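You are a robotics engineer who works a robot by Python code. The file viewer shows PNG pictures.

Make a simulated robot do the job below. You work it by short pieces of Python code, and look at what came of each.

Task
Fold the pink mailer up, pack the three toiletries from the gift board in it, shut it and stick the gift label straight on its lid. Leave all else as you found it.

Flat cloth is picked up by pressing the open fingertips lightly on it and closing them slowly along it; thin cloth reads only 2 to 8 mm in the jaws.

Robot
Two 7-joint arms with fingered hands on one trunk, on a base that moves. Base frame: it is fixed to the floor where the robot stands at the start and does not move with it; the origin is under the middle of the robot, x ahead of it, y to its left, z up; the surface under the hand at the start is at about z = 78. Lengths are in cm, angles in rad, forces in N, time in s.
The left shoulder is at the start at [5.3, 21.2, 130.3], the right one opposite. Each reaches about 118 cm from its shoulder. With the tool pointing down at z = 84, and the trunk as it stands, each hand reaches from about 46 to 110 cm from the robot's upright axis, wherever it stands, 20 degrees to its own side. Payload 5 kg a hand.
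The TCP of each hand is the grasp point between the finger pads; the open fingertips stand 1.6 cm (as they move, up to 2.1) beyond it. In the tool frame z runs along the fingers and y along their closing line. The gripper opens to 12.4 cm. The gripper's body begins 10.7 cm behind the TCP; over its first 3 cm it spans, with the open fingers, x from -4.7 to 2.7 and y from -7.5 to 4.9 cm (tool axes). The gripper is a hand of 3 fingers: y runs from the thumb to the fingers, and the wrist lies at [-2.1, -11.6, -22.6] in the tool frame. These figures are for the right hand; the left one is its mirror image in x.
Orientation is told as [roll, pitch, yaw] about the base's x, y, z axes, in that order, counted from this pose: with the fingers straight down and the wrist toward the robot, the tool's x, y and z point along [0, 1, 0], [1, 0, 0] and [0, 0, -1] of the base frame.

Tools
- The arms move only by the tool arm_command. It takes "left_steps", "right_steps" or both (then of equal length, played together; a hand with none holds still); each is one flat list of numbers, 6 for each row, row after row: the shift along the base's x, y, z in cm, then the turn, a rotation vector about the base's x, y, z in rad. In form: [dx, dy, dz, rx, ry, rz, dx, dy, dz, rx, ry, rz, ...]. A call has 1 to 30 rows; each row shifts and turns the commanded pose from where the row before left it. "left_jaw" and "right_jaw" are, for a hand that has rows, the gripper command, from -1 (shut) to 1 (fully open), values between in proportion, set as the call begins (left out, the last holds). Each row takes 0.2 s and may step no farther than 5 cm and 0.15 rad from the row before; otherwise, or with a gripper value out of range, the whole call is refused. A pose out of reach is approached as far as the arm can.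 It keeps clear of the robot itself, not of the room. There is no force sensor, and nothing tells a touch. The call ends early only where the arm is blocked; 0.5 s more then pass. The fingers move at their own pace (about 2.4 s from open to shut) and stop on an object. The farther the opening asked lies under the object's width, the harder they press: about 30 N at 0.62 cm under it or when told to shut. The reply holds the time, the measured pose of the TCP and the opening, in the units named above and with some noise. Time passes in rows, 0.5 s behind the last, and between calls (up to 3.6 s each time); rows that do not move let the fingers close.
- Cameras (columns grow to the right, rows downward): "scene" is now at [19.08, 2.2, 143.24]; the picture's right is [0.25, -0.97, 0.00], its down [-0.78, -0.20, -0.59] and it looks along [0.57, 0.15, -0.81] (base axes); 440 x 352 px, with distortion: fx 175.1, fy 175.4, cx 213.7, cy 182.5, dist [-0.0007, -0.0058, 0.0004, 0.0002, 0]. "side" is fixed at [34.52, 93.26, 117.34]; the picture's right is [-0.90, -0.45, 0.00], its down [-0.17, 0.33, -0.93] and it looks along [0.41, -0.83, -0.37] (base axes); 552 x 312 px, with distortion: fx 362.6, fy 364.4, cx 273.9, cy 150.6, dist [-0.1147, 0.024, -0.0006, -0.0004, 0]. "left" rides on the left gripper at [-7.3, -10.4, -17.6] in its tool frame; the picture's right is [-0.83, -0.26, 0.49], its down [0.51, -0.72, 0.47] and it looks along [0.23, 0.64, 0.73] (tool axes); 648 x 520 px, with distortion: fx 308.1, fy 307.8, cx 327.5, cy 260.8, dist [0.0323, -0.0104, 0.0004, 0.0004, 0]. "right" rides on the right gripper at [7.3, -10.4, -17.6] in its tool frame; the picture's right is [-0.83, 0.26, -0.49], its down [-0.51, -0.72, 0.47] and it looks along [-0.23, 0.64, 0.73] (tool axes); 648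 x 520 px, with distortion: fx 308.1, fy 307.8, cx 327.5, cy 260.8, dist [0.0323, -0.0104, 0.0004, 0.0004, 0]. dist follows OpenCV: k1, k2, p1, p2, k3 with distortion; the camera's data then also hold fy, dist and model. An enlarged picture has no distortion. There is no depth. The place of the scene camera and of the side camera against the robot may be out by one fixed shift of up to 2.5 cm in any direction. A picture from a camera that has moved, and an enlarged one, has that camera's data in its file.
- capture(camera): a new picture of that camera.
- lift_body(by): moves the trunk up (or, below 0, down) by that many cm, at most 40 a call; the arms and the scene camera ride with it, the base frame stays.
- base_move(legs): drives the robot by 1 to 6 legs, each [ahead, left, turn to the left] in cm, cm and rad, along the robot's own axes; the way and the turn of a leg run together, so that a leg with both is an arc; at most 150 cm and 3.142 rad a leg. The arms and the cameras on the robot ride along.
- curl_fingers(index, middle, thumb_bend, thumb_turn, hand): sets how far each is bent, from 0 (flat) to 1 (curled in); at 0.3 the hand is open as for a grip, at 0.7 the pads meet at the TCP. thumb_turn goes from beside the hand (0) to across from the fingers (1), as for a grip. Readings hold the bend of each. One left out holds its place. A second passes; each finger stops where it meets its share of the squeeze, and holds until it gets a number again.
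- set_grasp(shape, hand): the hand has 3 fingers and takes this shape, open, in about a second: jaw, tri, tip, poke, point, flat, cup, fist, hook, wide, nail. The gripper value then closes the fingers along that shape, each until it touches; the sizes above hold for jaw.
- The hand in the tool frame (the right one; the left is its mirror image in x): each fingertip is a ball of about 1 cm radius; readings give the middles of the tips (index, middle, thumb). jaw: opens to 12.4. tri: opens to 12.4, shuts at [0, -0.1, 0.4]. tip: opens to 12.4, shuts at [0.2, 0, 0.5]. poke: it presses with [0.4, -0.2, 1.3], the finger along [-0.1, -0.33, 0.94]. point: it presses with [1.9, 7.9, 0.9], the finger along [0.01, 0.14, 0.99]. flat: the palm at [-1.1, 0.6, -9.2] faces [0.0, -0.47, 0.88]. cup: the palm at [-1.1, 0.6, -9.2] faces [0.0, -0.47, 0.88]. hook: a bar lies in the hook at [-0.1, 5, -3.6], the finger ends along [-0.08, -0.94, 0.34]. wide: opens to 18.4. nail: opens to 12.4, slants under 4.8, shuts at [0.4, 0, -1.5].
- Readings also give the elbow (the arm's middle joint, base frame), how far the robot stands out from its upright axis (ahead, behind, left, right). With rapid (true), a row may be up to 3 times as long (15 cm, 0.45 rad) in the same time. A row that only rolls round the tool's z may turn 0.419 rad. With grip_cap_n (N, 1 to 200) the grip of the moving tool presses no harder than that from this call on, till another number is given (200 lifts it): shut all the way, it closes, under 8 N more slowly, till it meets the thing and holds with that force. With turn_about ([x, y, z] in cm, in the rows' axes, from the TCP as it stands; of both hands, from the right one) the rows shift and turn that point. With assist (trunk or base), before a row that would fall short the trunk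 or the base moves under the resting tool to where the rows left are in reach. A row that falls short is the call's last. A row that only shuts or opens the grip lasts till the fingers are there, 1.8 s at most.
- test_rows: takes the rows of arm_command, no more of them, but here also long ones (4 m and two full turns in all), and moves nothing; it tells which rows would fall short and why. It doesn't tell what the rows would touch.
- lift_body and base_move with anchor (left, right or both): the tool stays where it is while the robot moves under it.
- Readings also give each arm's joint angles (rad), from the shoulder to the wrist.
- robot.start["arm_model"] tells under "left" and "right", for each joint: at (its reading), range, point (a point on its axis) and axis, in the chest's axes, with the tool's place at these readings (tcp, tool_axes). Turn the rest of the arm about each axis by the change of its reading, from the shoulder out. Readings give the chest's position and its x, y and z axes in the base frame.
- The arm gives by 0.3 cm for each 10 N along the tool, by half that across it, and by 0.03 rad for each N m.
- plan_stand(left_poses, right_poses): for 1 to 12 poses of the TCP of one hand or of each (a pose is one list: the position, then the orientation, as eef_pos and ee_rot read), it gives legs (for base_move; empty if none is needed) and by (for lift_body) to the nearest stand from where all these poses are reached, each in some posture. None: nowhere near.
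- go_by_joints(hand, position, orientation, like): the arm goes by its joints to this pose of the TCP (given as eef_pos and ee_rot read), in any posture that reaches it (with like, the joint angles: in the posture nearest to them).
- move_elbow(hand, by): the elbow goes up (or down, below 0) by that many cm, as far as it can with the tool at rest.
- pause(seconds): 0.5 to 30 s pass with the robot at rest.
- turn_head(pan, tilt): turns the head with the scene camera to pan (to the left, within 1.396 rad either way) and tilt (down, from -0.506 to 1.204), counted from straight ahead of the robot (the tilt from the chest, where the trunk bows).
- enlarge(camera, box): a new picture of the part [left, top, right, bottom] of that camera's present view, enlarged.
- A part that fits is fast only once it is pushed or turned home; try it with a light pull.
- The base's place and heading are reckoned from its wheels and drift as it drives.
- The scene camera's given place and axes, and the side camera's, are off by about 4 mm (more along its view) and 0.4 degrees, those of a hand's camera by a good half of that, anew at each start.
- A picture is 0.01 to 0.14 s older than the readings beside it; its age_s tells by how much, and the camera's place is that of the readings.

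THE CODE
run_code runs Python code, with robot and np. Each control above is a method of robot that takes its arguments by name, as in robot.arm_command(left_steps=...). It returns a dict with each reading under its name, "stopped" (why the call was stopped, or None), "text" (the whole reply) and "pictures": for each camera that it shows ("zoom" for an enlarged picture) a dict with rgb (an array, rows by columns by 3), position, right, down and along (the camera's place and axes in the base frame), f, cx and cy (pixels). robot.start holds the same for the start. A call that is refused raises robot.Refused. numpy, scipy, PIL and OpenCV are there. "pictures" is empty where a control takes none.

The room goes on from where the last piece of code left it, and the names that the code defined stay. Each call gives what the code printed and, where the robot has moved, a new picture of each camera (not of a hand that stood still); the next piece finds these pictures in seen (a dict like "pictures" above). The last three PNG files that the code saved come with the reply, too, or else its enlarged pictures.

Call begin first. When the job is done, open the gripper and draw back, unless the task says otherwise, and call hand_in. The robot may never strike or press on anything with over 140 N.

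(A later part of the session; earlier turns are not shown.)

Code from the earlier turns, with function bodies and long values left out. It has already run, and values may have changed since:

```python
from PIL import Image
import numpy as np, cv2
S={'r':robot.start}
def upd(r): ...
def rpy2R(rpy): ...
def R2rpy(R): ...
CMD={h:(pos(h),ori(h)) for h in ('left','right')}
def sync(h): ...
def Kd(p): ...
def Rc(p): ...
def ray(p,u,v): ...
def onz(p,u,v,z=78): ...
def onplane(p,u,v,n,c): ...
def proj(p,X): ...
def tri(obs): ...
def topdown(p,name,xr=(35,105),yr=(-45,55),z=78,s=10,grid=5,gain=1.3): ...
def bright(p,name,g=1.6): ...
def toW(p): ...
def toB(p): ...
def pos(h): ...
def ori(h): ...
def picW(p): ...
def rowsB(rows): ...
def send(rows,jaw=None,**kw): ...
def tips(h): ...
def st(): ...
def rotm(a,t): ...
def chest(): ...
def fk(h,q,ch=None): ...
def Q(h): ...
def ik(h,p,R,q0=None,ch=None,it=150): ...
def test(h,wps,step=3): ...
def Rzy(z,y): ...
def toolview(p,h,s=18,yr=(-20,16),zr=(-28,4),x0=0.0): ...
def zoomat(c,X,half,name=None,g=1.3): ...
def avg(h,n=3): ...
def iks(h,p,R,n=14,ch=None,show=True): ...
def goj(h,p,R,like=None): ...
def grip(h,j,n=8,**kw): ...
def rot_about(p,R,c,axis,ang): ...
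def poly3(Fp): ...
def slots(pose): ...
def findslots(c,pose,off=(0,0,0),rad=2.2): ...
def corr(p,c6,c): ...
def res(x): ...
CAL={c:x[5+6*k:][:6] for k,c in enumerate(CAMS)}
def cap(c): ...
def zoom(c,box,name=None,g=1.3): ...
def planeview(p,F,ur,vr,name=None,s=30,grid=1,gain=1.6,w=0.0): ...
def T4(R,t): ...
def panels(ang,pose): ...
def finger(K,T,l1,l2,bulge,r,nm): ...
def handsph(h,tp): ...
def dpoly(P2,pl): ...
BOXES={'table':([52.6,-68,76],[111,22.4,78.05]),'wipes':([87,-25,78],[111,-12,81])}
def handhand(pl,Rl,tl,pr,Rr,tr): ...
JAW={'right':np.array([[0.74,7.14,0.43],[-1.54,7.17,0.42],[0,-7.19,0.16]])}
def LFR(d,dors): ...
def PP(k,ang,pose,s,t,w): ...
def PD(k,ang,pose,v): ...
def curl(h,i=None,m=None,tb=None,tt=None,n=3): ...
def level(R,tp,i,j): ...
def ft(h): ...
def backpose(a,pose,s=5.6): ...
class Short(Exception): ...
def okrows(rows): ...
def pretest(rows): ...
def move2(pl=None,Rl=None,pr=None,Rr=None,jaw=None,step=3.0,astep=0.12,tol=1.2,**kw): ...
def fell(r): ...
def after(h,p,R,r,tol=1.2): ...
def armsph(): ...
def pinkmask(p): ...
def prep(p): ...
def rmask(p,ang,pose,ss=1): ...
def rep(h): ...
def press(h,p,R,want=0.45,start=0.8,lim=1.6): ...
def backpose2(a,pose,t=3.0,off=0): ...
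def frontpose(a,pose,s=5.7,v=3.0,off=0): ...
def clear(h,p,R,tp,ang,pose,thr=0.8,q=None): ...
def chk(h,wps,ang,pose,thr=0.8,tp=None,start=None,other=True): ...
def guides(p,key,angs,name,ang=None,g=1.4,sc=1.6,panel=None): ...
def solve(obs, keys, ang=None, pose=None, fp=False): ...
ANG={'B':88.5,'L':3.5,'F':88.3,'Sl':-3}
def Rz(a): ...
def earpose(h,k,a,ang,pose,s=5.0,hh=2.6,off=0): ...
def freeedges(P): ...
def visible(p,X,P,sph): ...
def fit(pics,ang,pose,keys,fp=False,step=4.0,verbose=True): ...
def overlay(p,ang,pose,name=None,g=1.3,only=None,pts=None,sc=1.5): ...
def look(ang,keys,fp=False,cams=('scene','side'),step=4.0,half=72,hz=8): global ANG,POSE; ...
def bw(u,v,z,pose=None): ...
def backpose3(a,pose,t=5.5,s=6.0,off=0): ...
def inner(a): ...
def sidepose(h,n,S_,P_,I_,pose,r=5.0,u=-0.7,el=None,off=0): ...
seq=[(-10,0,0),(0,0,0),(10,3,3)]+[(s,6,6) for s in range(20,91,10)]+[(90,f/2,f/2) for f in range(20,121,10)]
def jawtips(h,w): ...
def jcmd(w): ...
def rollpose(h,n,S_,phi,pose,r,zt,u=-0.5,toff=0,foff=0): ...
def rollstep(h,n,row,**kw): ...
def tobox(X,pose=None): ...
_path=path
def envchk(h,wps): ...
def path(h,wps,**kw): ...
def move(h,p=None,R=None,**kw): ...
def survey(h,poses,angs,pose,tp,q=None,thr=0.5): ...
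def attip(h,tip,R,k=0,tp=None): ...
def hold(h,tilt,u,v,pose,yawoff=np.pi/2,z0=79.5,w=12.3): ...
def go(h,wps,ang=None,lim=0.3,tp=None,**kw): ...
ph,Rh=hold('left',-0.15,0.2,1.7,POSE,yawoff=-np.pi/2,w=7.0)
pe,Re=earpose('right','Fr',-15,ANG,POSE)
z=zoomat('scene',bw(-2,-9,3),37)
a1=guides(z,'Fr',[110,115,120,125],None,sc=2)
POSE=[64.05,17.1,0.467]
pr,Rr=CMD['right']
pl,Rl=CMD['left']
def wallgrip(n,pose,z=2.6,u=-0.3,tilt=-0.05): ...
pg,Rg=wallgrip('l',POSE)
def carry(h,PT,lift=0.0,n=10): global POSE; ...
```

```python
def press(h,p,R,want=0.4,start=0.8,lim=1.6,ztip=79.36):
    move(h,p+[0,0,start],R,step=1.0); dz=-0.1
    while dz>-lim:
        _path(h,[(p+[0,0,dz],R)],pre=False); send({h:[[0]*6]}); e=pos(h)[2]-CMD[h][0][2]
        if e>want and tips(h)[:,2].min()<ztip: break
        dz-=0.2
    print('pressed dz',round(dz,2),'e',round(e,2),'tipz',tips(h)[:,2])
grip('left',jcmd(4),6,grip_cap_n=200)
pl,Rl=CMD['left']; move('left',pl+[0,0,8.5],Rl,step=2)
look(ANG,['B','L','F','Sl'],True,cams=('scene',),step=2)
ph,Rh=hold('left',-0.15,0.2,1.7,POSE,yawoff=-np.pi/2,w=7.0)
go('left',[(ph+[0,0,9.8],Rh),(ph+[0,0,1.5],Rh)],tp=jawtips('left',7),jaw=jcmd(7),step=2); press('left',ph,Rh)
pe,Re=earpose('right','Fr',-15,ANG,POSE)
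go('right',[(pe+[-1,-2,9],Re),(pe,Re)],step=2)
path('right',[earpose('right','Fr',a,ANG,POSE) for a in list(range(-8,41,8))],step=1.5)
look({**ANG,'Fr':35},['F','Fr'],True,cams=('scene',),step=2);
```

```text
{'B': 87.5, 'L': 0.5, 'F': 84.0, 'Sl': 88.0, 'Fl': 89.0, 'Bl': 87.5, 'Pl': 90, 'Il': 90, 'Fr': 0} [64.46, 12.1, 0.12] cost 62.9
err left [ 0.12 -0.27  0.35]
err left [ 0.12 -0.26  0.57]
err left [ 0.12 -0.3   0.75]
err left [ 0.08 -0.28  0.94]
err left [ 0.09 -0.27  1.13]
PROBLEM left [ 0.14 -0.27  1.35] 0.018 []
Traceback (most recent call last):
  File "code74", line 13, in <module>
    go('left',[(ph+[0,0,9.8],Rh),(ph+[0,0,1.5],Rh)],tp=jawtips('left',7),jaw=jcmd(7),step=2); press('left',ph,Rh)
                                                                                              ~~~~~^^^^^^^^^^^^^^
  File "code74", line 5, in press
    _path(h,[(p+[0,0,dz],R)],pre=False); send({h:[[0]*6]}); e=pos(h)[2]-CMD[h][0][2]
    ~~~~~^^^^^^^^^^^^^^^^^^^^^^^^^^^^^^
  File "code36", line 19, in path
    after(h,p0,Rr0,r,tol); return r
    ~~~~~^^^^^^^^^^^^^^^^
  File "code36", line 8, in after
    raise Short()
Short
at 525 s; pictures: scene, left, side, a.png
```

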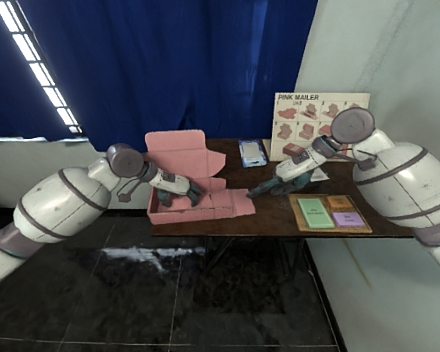

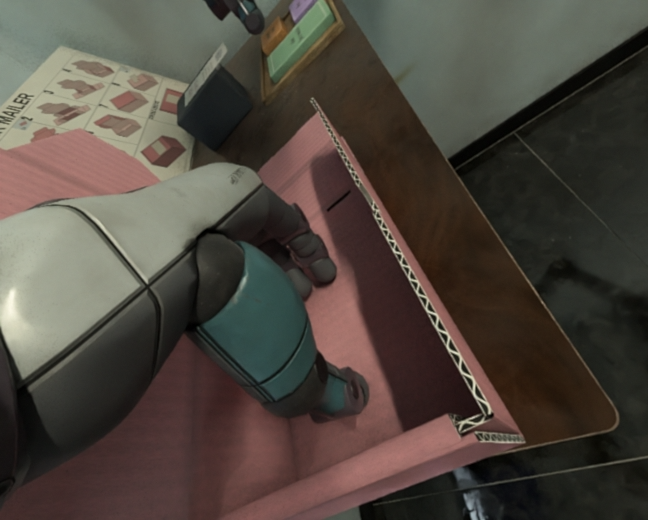

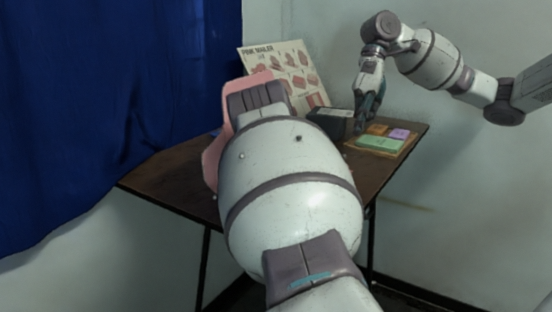

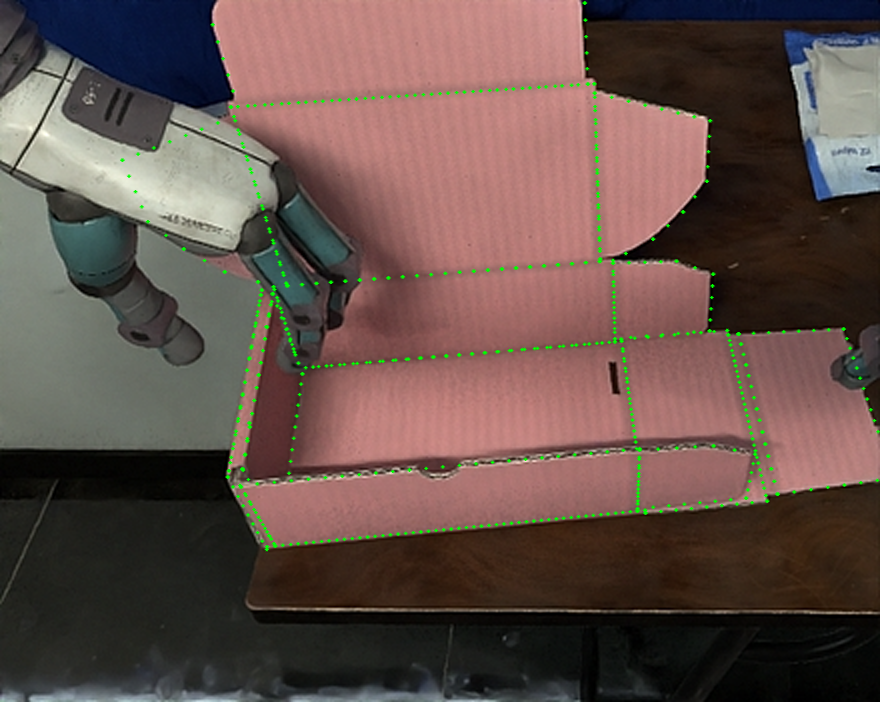

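```python
rep('left')
pl,Rl=CMD['left']; _path('left',[(pl+[0,0,0.75],Rl)],pre=False); rep('left')
pe,Re=earpose('right','Fr',-15,ANG,POSE)
go('right',[(pe+[-1,-2,9],Re),(pe,Re)],step=2)
path('right',[earpose('right','Fr',a,ANG,POSE) for a in list(range(-8,41,8))],step=1.5)
look({**ANG,'Fr':35},['F','Fr'],True,cams=('scene',),step=2); rep('left')
```

```text
e [ 0.14 -0.27  1.35] rot [0.017, -0.005, 0.003] tipz [79.43 79.84 79.51] [[-0.89, 4.48, 0.48], [1.6, 4.38, 0.45], [0.01, -4.63, 0.41]] chest 120.58
err left [ 0.15 -0.23  0.6 ]
  e [ 0.15 -0.23  0.6 ] rot [0.012, -0.001, -0.001] tipz [79.46 79.86 79.63] [[-0.89, 4.48, 0.48], [1.6, 4.38, 0.45], [0.02, -4.59, 0.27]] chest 120.49
{'B': 87.5, 'L': 0.5, 'F': 84.0, 'Sl': 88.0, 'Fl': 89.0, 'Bl': 87.5, 'Pl': 90, 'Il': 90, 'Fr': 43.5} [64.42, 12.22, 0.125] cost 55.3
  e [ 0.1  -0.26  0.62] rot [0.012, -0.003, -0.002] tipz [79.48 79.88 79.52] [[-0.89, 4.48, 0.48], [1.6, 4.38, 0.45], [-0.05, -4.57, 0.39]] chest 120.61
at 530 s; pictures: scene, right, side, a.png
```

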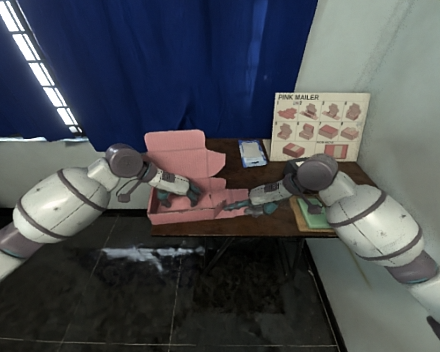

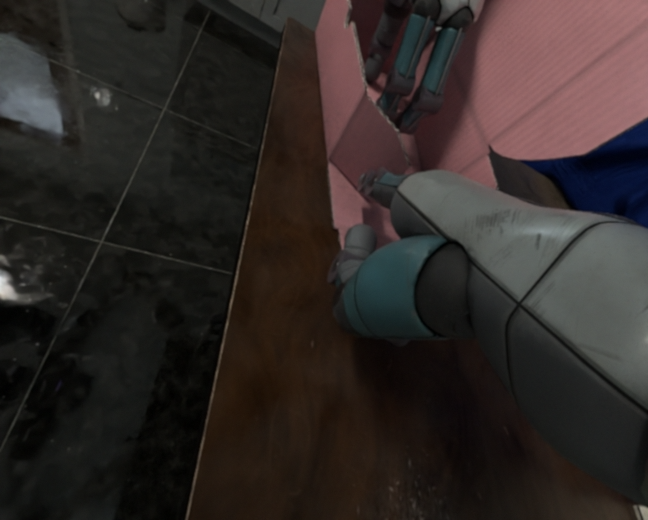

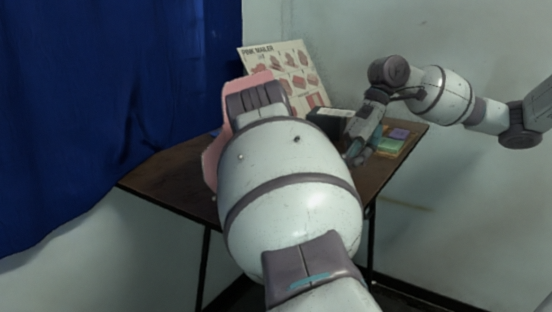

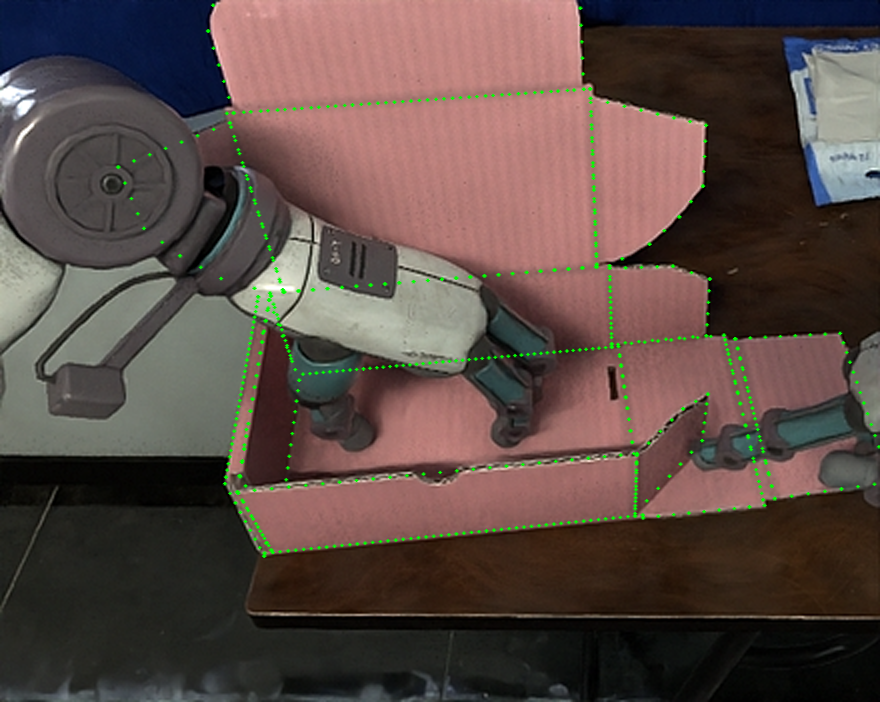

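```python
path('right',[earpose('right','Fr',a,ANG,POSE) for a in list(range(48,121,8))+[124]],step=1.5)
path('right',[earpose('right','Fr',a,ANG,POSE) for a in range(116,60,-8)]+[attip('right',bw(-2,-19,5),CMD['right'][1])],step=1.5)
look({**ANG,'Fr':88},['B','F','Fr'],True,cams=('scene',),step=2)
pe,Re=earpose('right','Br',0,ANG,POSE,off=1.5)
go('right',[attip('right',bw(-1,-21,4.5),CMD['right'][1]),attip('right',bw(9.7,-21,3.8),Re),(pe,Re)],step=2)
path('right',[earpose('right','Br',a,ANG,POSE) for a in list(range(-8,121,8))+[126]],step=1.5)
path('right',[earpose('right','Br',a,ANG,POSE) for a in range(116,60,-8)]+[attip('right',bw(2,-20,5),CMD['right'][1])],step=1.5)
look({**ANG,'Br':88},['B','L','F','Fr','Br'],True,cams=('scene','right'),step=2);
```

```text
{'B': 87.5, 'L': 0.5, 'F': 84.0, 'Sl': 88.0, 'Fl': 89.0, 'Bl': 87.5, 'Pl': 90, 'Il': 90, 'Fr': 87.0} [64.42, 12.18, 0.125] cost 46.1
 seg 1 [('wrist/card', -3.9), ('forearm/card', 0.6), ('flange/card', 0.7)]
 seg 2 [('wrist/card', -3.5), ('forearm/card', 0.9)]
NOT RUN, clearance -3.9
Traceback (most recent call last):
  File "code76", line 6, in <module>
    go('right',[attip('right',bw(-1,-21,4.5),CMD['right'][1]),attip('right',bw(9.7,-21,3.8),Re),(pe,Re)],step=2)
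    ~~^^^^^^^^^^^^^^^^^^^^^^^^^^^^^^^^^^^^^^^^^^^^^^^^^^^^^^^^^^^^^^^^^^^^^^^^^^^^^^^^^^^^^^^^^^^^^^^^^^^^^^^^^^
  File "code71", line 5, in go
    if m<lim: print('NOT RUN, clearance',m); raise Short()
                                             ^^^^^^^^^^^^^
Short
at 536 s; pictures: scene, right, side, a.png
```

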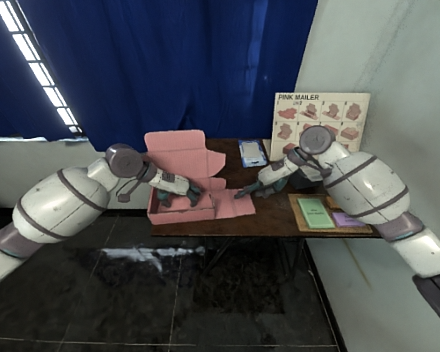

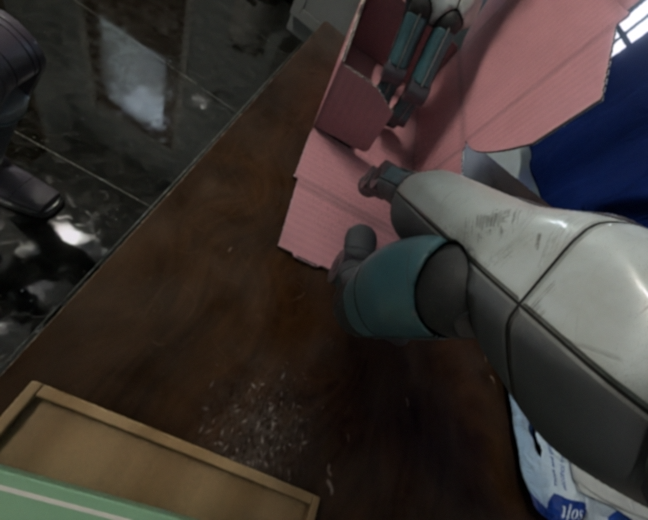

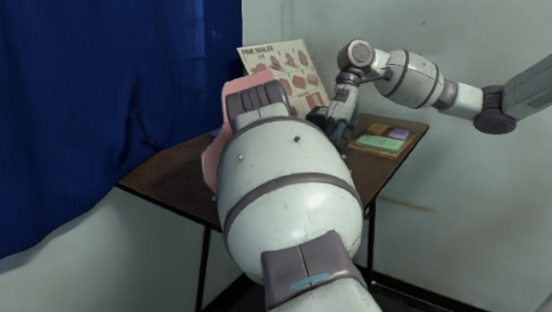

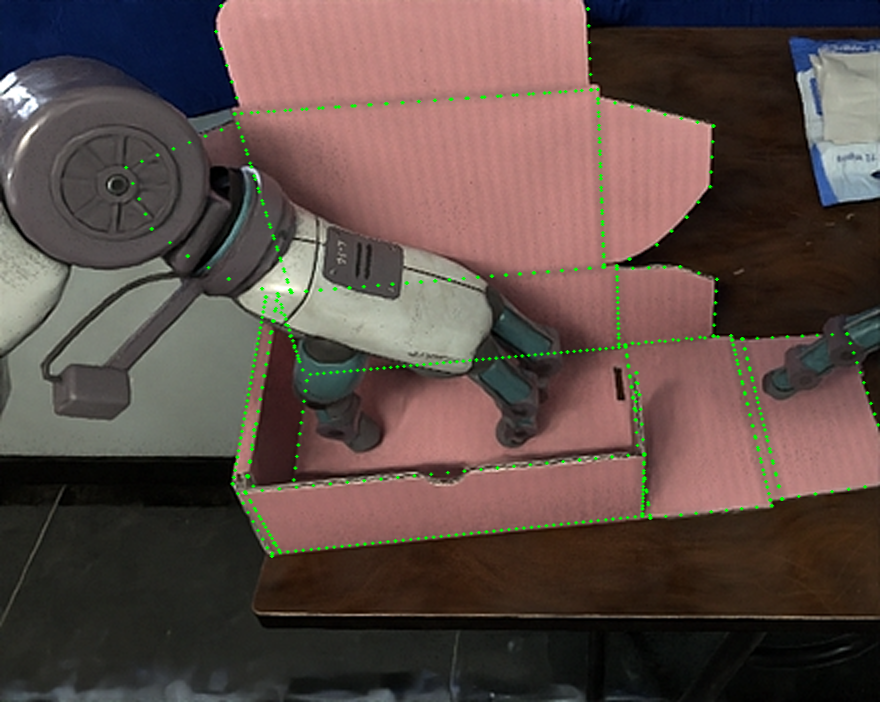

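```python
sp={k:corr(picW(v),CAL[k],k) for k,v in robot.start['pictures'].items()}
print('card TL',tri([(sp['right'],286,40),(sp['scene'],277,95)]),'BL',tri([(sp['right'],173,231),(sp['left'],565,152)]))
sd=zoom('side',[230,30,440,165],'a.png'); sc_=zoom('scene',[270,85,400,240],'b.png')
lf=zoom('left',[160,0,330,170],'c.png')
```

```text
card TL (array([108.2 , -25.46, 103.35]), [0.32, 0.32]) BL (array([ 91.74, -25.89,  78.16]), [0.03, 0.03])
at 536 s; pictures: a.png, b.png, c.png
```

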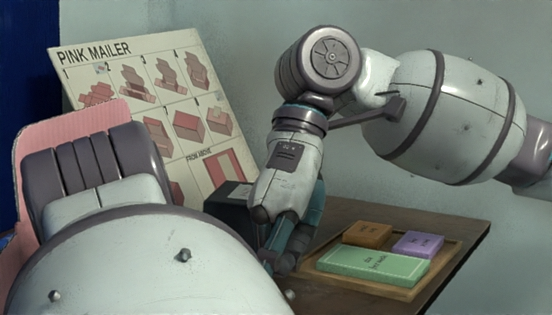

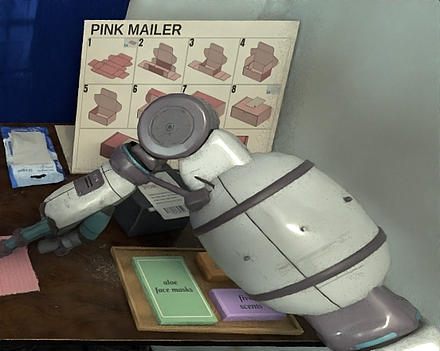

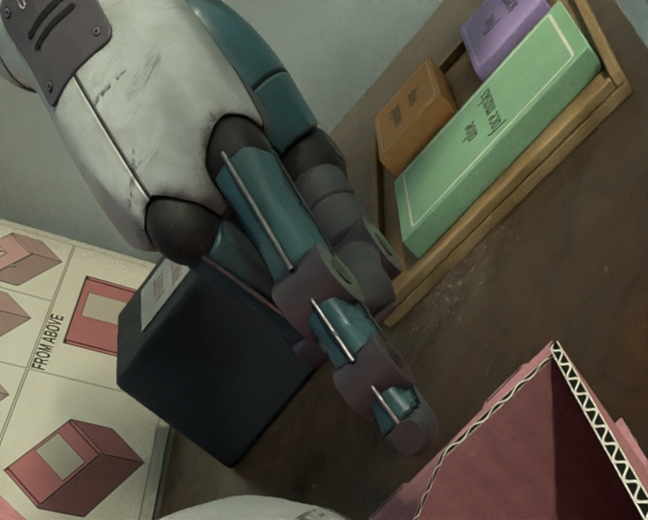

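```python
BOXES.update({'card':([91,-68,78],[111,-25,84]),'card2':([95,-68,84],[111,-25,90]),'card3':([99,-68,90],[111,-25,97]),'card4':([103,-68,97],[111,-25,105])})
pe,Re=earpose('right','Br',0,ANG,POSE,off=1.5)
go('right',[attip('right',bw(-1,-21,4.5),CMD['right'][1]),attip('right',bw(9.7,-20,3.8),Re),(pe,Re)],step=2)
path('right',[earpose('right','Br',a,ANG,POSE) for a in list(range(-8,121,8))+[126]],step=1.5)
path('right',[earpose('right','Br',a,ANG,POSE) for a in range(116,60,-8)]+[attip('right',bw(2,-20,5),CMD['right'][1])],step=1.5)
look({**ANG,'Br':88},['B','L','F','Fr','Br'],True,cams=('scene','right'),step=2);
```

```text
{'B': 85.5, 'L': 2.5, 'F': 85.0, 'Sl': 88.0, 'Fl': 89.0, 'Bl': 87.5, 'Pl': 90, 'Il': 90, 'Fr': 87.5, 'Br': 91.5} [64.38, 12.14, 0.135] cost 98.1
at 547 s; pictures: scene, right, side, a.png, b.png
```

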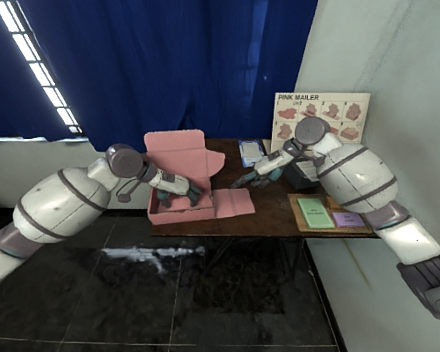

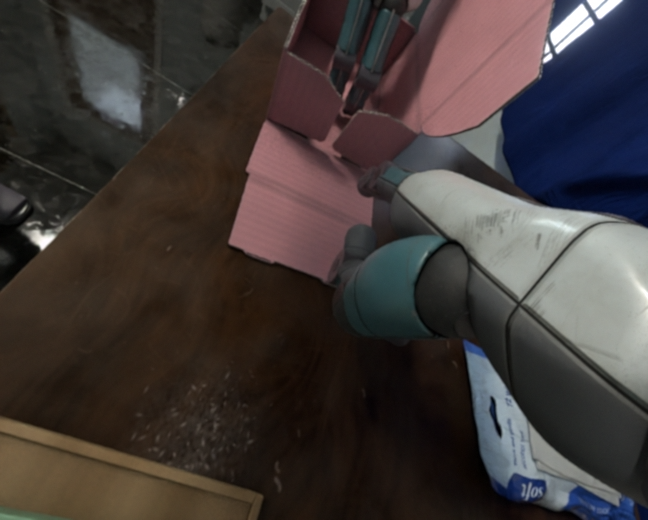

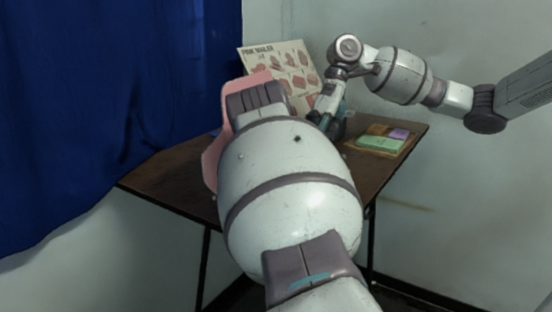

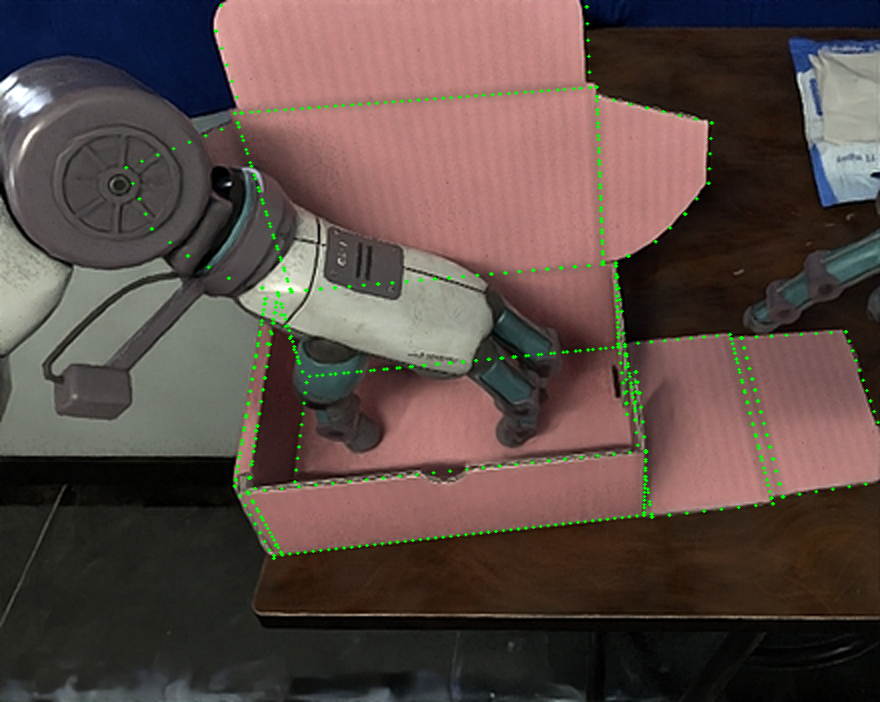

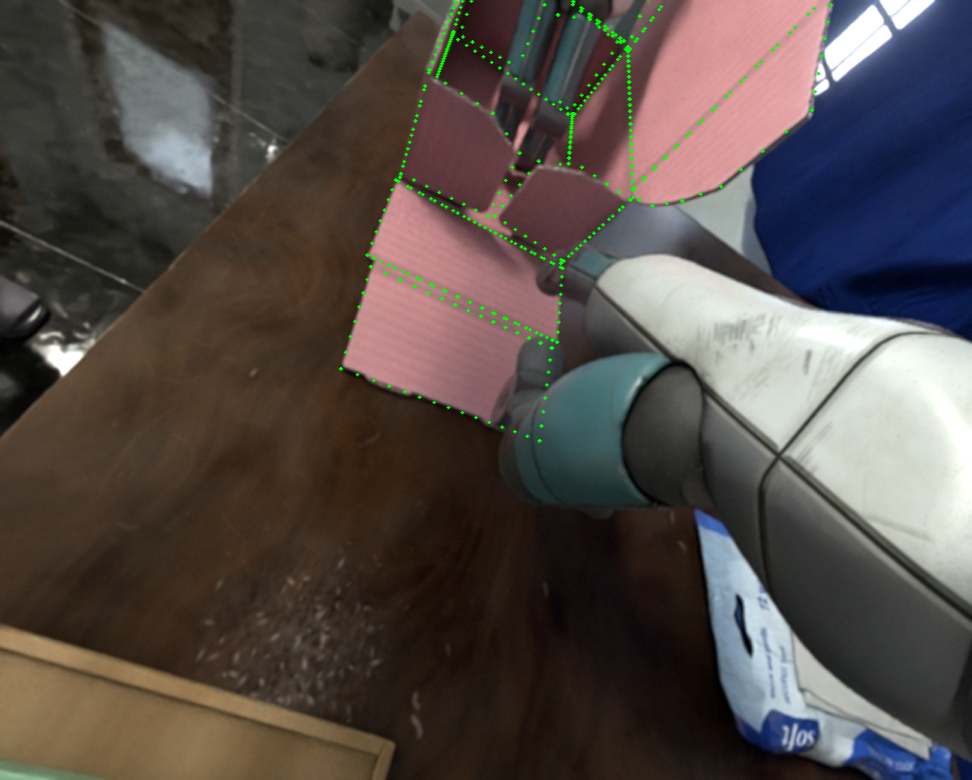

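```python
Rb=LFR(Rz(POSE[2])@np.array([-0.25,0.8,-0.55]),[0,0,1]); Rf=LFR(Rz(POSE[2])@np.array([0.45,0.75,-0.5]),[0,0,1])
def bk(a): return attip('right',PP('B',{'B':a},POSE,5.8,-6.5,-1.15),Rb)
def fr(a): return attip('right',PP('F',{'F':a},POSE,5.7,5.5,-1.15),Rf)
go('right',[attip('right',bw(10.5,-20,5.5),Rb),bk(70)],step=2)
path('right',[bk(a) for a in(80,85,89,80,70)],step=0.5)
go('right',[attip('right',bw(10.5,-19,6),Rb),attip('right',bw(0,-20,6.5),Rf),attip('right',bw(-10,-14,6.5),Rf),fr(68)],step=2)
path('right',[fr(a) for a in(78,85,90,80,65)],step=0.5)
look({**ANG,'B':88,'F':89},['B','L','F','Fr','Br'],True,cams=('scene','right'),step=2);
```

```text
seg 1 [('forearm/disp', 2.2)]
err right [ 0.12  0.11 -0.38]
{'B': 87.5, 'L': -0.2, 'F': 88.0, 'Sl': 88.0, 'Fl': 89.0, 'Bl': 87.5, 'Pl': 90, 'Il': 90, 'Fr': 88.0, 'Br': 93.0} [64.54, 12.14, 0.135] cost 59.8
at 562 s; pictures: scene, right, side, a.png, b.png
```

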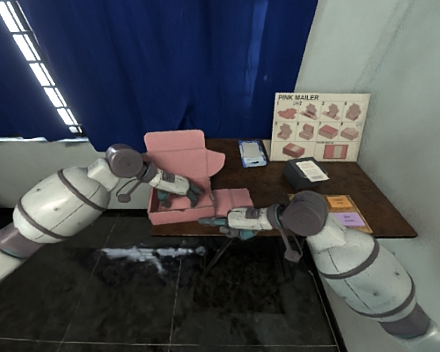

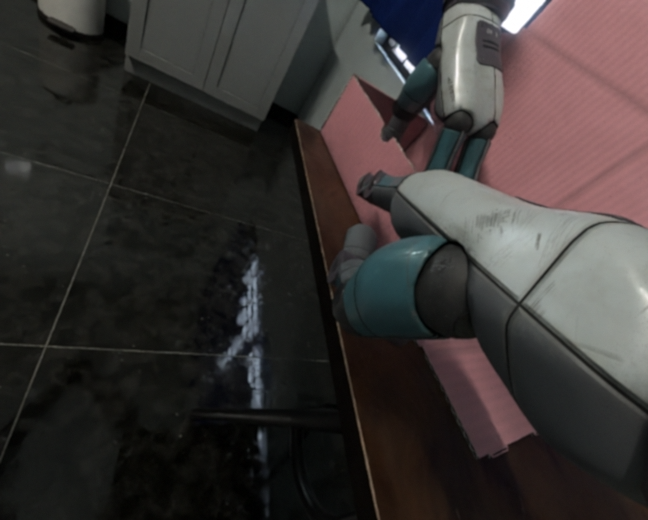

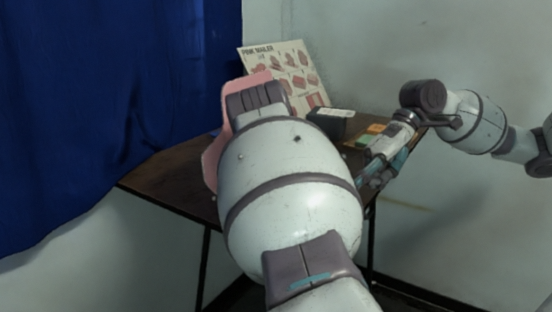

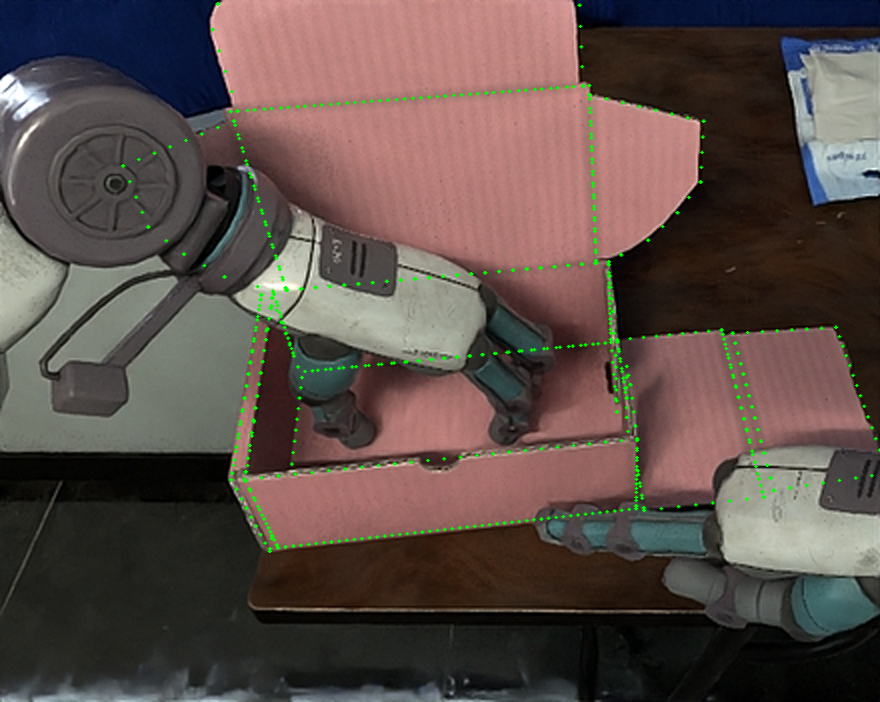

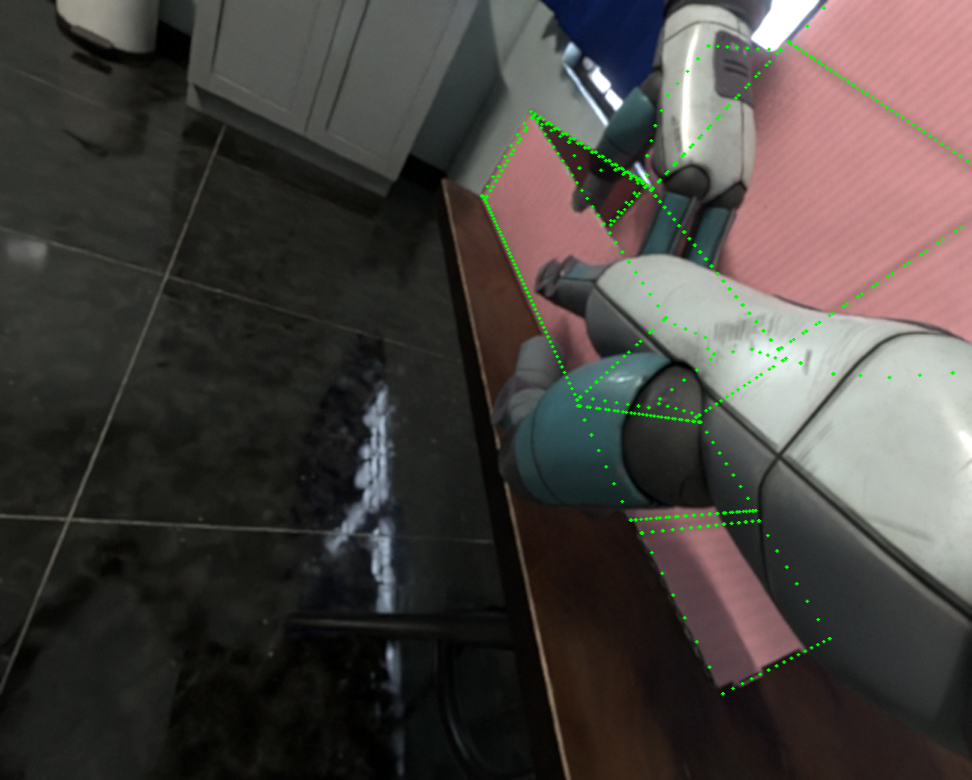

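```python
Rp=LFR([0.4,0.85,-0.35],[0,0,1])
go('right',[attip('right',[53,3,88],Rf),attip('right',[54,-9,90],Rp)],step=2)
pl,Rl=CMD['left']; _path('left',[(pl+[0,0,2.5],Rl)],step=1)
pg,Rg=wallgrip('l',POSE)
go('left',[(pl+[0,0,11.5],Rl),(pg+[0,0,8.5],Rg)],step=2); grip('left',jcmd(4),4)
look(ANG,['B','F'],True,cams=('scene',),step=1)
pg,Rg=wallgrip('l',POSE); go('left',[(pg+[0,0,7],Rg),(pg,Rg)],step=1.5)
grip('left',-1,7,grip_cap_n=18); print(S['r']['left_gripper_width'])
carry('left',[61.0,12.3,-0.42],lift=0.1,n=14)
look(ANG,['B','L','F'],True,cams=('scene','right'),step=2); st()
```

```text
err left [ 0.09 -0.32 -0.24]
{'B': 88.0, 'L': -0.2, 'F': 87.5, 'Sl': 88.0, 'Fl': 89.0, 'Bl': 87.5, 'Pl': 90, 'Il': 90, 'Fr': 88.0, 'Br': 93.0} [64.54, 12.22, 0.135] cost 42.9
0.39
{'B': 85.5, 'L': 2.0, 'F': 88.5, 'Sl': 88.0, 'Fl': 89.0, 'Bl': 87.5, 'Pl': 90, 'Il': 90, 'Fr': 88.0, 'Br': 93.0} [61.2, 12.02, -0.392] cost 124.1
left [65.07 21.7  80.56] [ 0.05 -0.   -1.99] w 0.36 jaw bend [0.7, 0.7, 0.67, 1.0] elb [33.11 53.72 95.18] q [ 1.25  0.79 -0.71  1.7   1.66 -1.61 -1.33] 
   tips [[63.96, 21.3, 80.0], [66.08, 20.23, 80.25], [65.65, 23.08, 80.24]]
right [ 51.41 -18.77  82.85] [ 0.   -0.33  1.13] w 6.05 fingers bend [0.0, 1.0, 1.0, 0.93] elb [  8.31 -57.27  87.56] q [ 0.43  0.85 -0.04  2.28  1.43 -1.07 -0.6 ] 
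   tips [[54.2, -8.92, 89.52], [51.38, -22.2, 89.07], [51.3, -15.67, 88.3]]
t 577.5 base [-5.45, 32.6, -0.112] chest [  5.98   0.17 120.74]
at 578 s; pictures: scene, right, left, side, a.png, b.png
```

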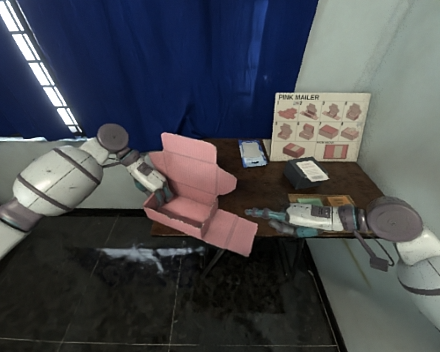

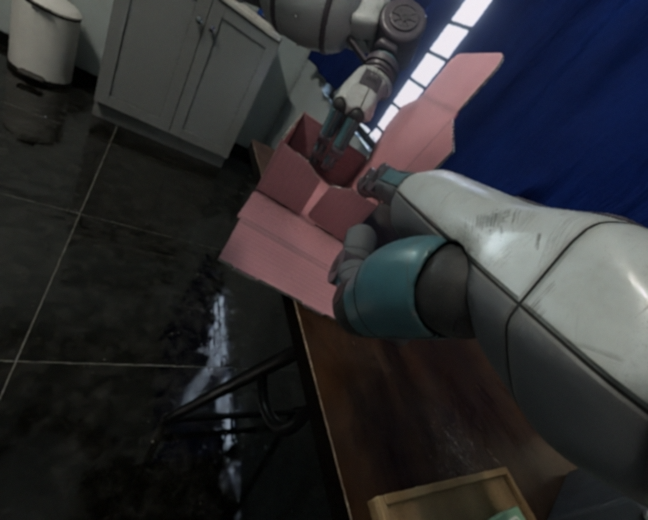

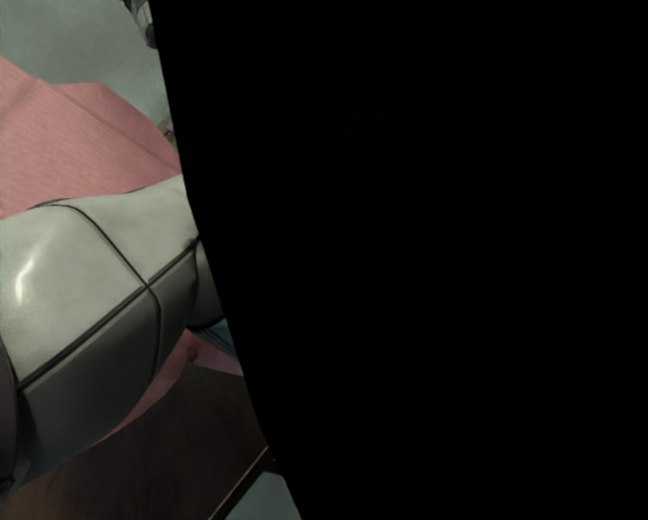

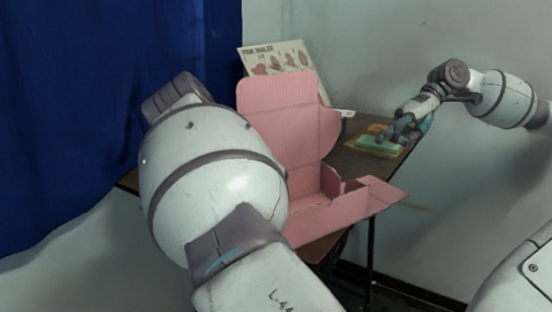

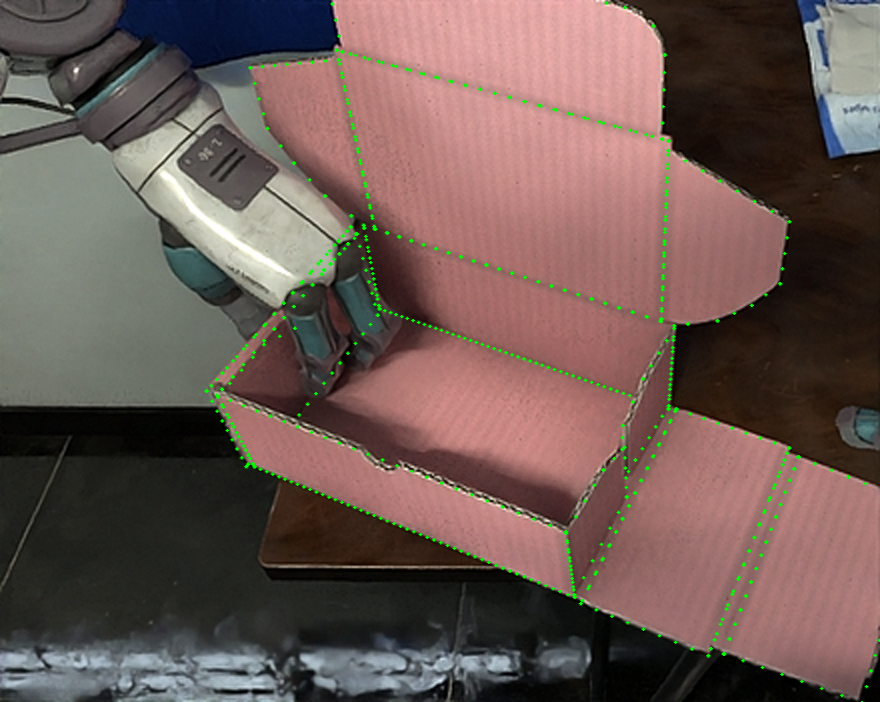

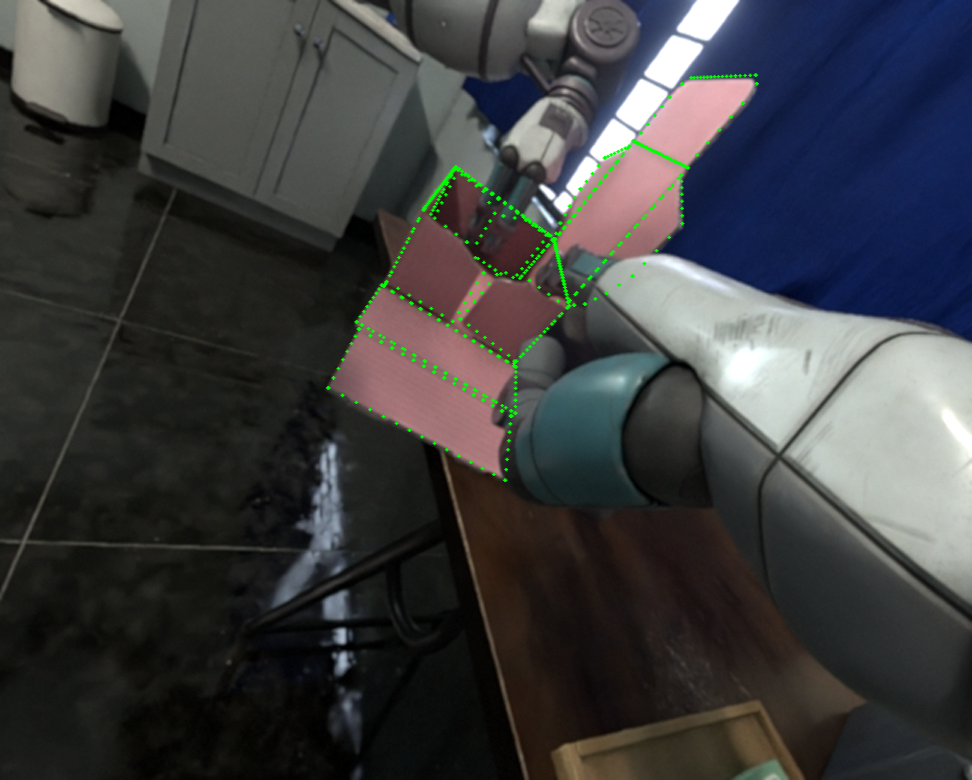

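```python
upd(robot.move_elbow(hand='right',by=-7)); sync('right')
grip('left',1,12,grip_cap_n=200)
look(ANG,['B','L','F'],True,cams=('scene',),step=1)
ph,Rh=hold('left',0.0,-0.3,9.4,POSE,yawoff=-np.pi/2)
print(clear('left',ph,Rh,JAW['left'],ANG,POSE,1.5))
def press(h,p,R,want=0.5,start=0.8,lim=1.5):
    move(h,p+[0,0,start],R,step=1.0); dz=-0.1
    while dz>-lim:
        _path(h,[(p+[0,0,dz],R)],pre=False); send({h:[[0]*6]}); e=pos(h)[2]-CMD[h][0][2]
        if e>want: break
        dz-=0.2
    print('pressed dz',round(dz,2),'e',round(e,2),'tipz',tips(h)[:,2])
press('left',ph,Rh)
def ublend(sq): return np.interp(sq[0],[0,15,60],[-3.2,-3.2,-0.7])
o=[sidepose('right','r',*s,POSE,u=ublend(s)) for s in seq]
survey('right',[a for a,b in o[::2]],[{**ANG,**b} for a,b in o[::2]],POSE,ft('right'))
(pe,Re),_=sidepose('right','r',-12,0,0,POSE,u=-3.2)
wpr=[attip('right',bw(-5,-30,8),LFR([0.6,0.78,-0.15],[0,0,1])),attip('right',bw(-5,-29.5,-3.3),Re),(pe,Re)]
chk('right',wpr,ANG,POSE); test('right',wpr+[a for a,b in o[::3]]); st()
```

```text
{'B': 87.0, 'L': 0.0, 'F': 88.0, 'Sl': 88.0, 'Fl': 89.0, 'Bl': 87.5, 'Pl': 90, 'Il': 90, 'Fr': 88.0, 'Br': 93.0} [61.2, 11.98, -0.392] cost 49.1
idx_tip/base 0.3; mid_tip/base 0.3; idx_tip/table 0.5; mid_tip/table 0.5; idx_dist/base 1.1; idx_dist/table 1.3;
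err left [ 0.09 -0.07  0.4 ]
err left [ 0.15 -0.15  0.53]
pressed dz -0.9 e 0.56 tipz [79.46 79.34 79.06]
[ 49. -13.  64.] e0.0 [ 0.17  0.22  0.14  1.83  1.87 -1.13 -1.67] elb [ -5. -32.  75.] idx_dist/Ir -0.4; idx_tip/Ir 0.0;
[ 48. -14.  69.] e0.0 [ 0.14  0.27  0.15  1.97  1.82 -1.08 -1.51] elb [ -6. -35.  76.] idx_tip/Ir -0.0; idx_dist/Ir 0.2;
[ 49. -13.  74.] e0.0 [ 0.16  0.34  0.12  2.1   1.71 -1.02 -1.3 ] elb [ -5. -38.  76.] idx_tip/Ir -0.0; idx_dist/Ir 0.5;
[ 51. -12.  78.] e0.0 [ 0.23  0.4   0.07  2.18  1.57 -0.98 -1.09] elb [ -2. -40.  77.] idx_tip/Ir 0.0;
[ 52. -10.  81.] e0.0 [ 0.36  0.48 -0.03  2.28  1.3  -1.03 -0.73] elb [  4. -43.  77.] idx_tip/Ir 0.0;
[53. -7. 84.] e0.0 [ 0.54  0.49 -0.16  2.33  1.07 -1.2  -0.44] elb [ 12. -43.  77.] idx_tip/Ir -0.0;
[53. -6. 85.] e0.0 [ 0.65  0.5  -0.24  2.35  0.98 -1.34 -0.31] elb [ 16. -43.  78.] idx_tip/Ir -0.0;
[54. -5. 85.] e0.0 [ 0.77  0.48 -0.34  2.34  0.91 -1.5  -0.19] elb [ 21. -42.  79.] idx_tip/Ir 0.0;
[54. -4. 85.] e0.0 [ 0.88  0.46 -0.43  2.32  0.86 -1.65 -0.09] elb [ 26. -41.  80.] idx_tip/Ir -0.0;
[54. -4. 85.] e0.0 [ 0.97  0.42 -0.52  2.28  0.83 -1.79 -0.02] elb [ 29. -39.  81.] idx_tip/Ir -0.0;
[53. -3. 85.] e0.0 [ 1.04  0.39 -0.58  2.23  0.8  -1.92  0.06] elb [ 32. -37.  82.] idx_tip/Ir 0.0;
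14 every row is in reach
right fingertips at the last pose, as now bent (base frame): [[53.4, 33.3, 84.3], [48.5, 23.2, 92.1], [49.1, 28.2, 87.8]]
left [64.65 20.61 79.57] [ 0.01 -0.04 -1.96] w 11.56 jaw bend [0.3, 0.3, 0.34, 0.97] elb [33.36 53.17 94.35] q [ 1.25  0.77 -0.72  1.67  1.68 -1.6  -1.3 ] 
   tips [[61.07, 14.42, 79.46], [63.3, 13.43, 79.34], [67.43, 27.26, 79.06]]
right [ 51.12 -18.77  82.9 ] [ 0.   -0.34  1.13] w 6.05 fingers bend [0.0, 1.0, 1.0, 0.93] elb [  8.09 -49.18  80.99] q [ 0.43  0.62  0.09  2.28  1.36 -1.31 -0.65] 
   tips [[53.89, -8.94, 89.61], [51.08, -22.23, 89.11], [50.99, -15.69, 88.37]]
t 594.0 base [-5.45, 32.61, -0.112] chest [  5.78  -0.01 120.72]
at 595 s; pictures: scene, left, side, a.png
```

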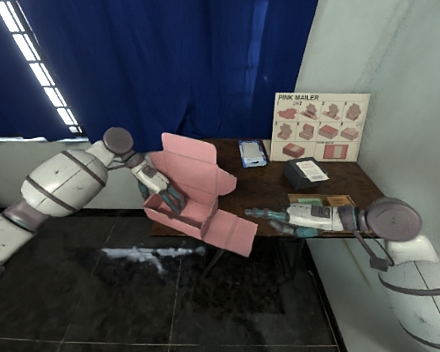

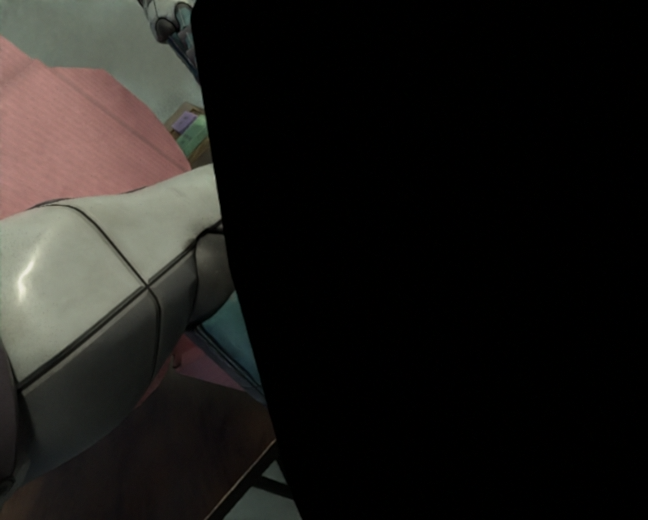

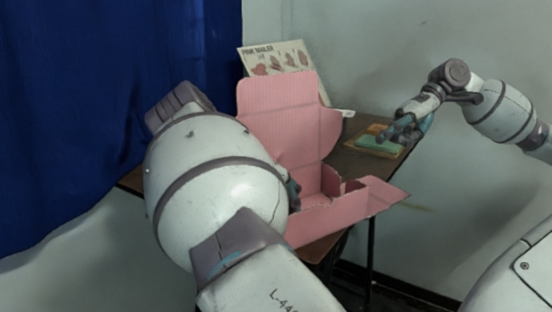

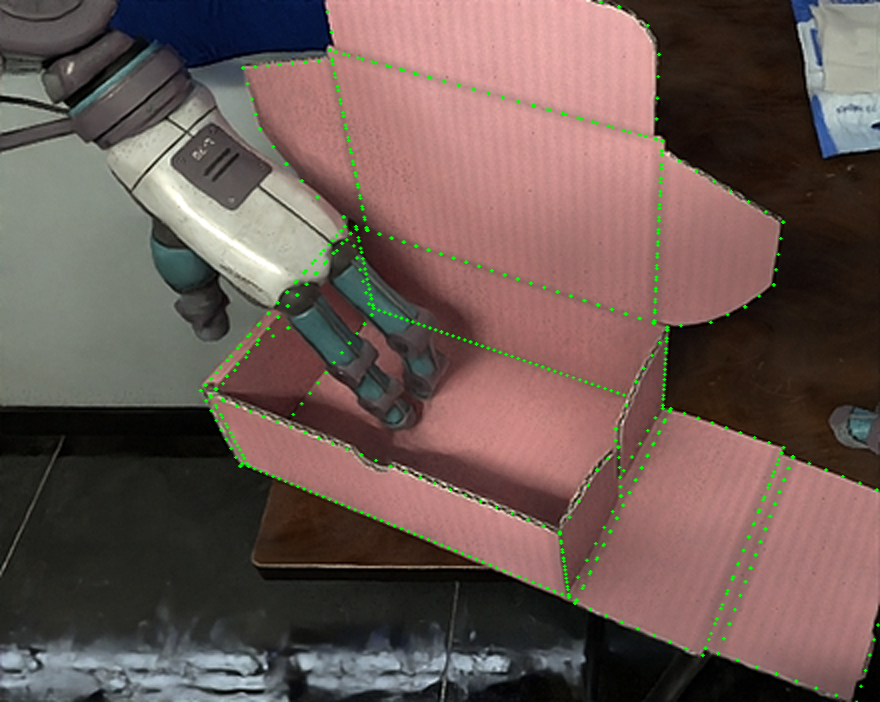

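```python
go('right',wpr,step=2.5)
path('right',[sidepose('right','r',*s,POSE,u=ublend(s))[0] for s in seq[1:11]],step=1.5)
look({**ANG,'Sr':88,'Pr':7,'Ir':7},['Sr','Pr','B','F'],True,cams=('scene','side'),step=2); rep('left')
```

```text
err right [-0.18 -0.12  0.34]
{'B': 87.0, 'L': 0.0, 'F': 88.0, 'Sl': 88.0, 'Fl': 89.0, 'Bl': 87.5, 'Pl': 90, 'Il': 90, 'Fr': 88.0, 'Br': 93.0, 'Sr': 70.0, 'Pr': 38.5, 'Ir': 7} [61.2, 12.06, -0.402] cost 70.3
  e [ 0.26 -0.2   0.41] rot [-0.032, 0.003, -0.0] tipz [79.31 79.32 78.91] [[-0.94, 7.09, 0.39], [1.61, 7.18, 0.41], [0.02, -7.22, 0.21]] chest 120.72
at 606 s; pictures: scene, right, side, a.png, b.png
```

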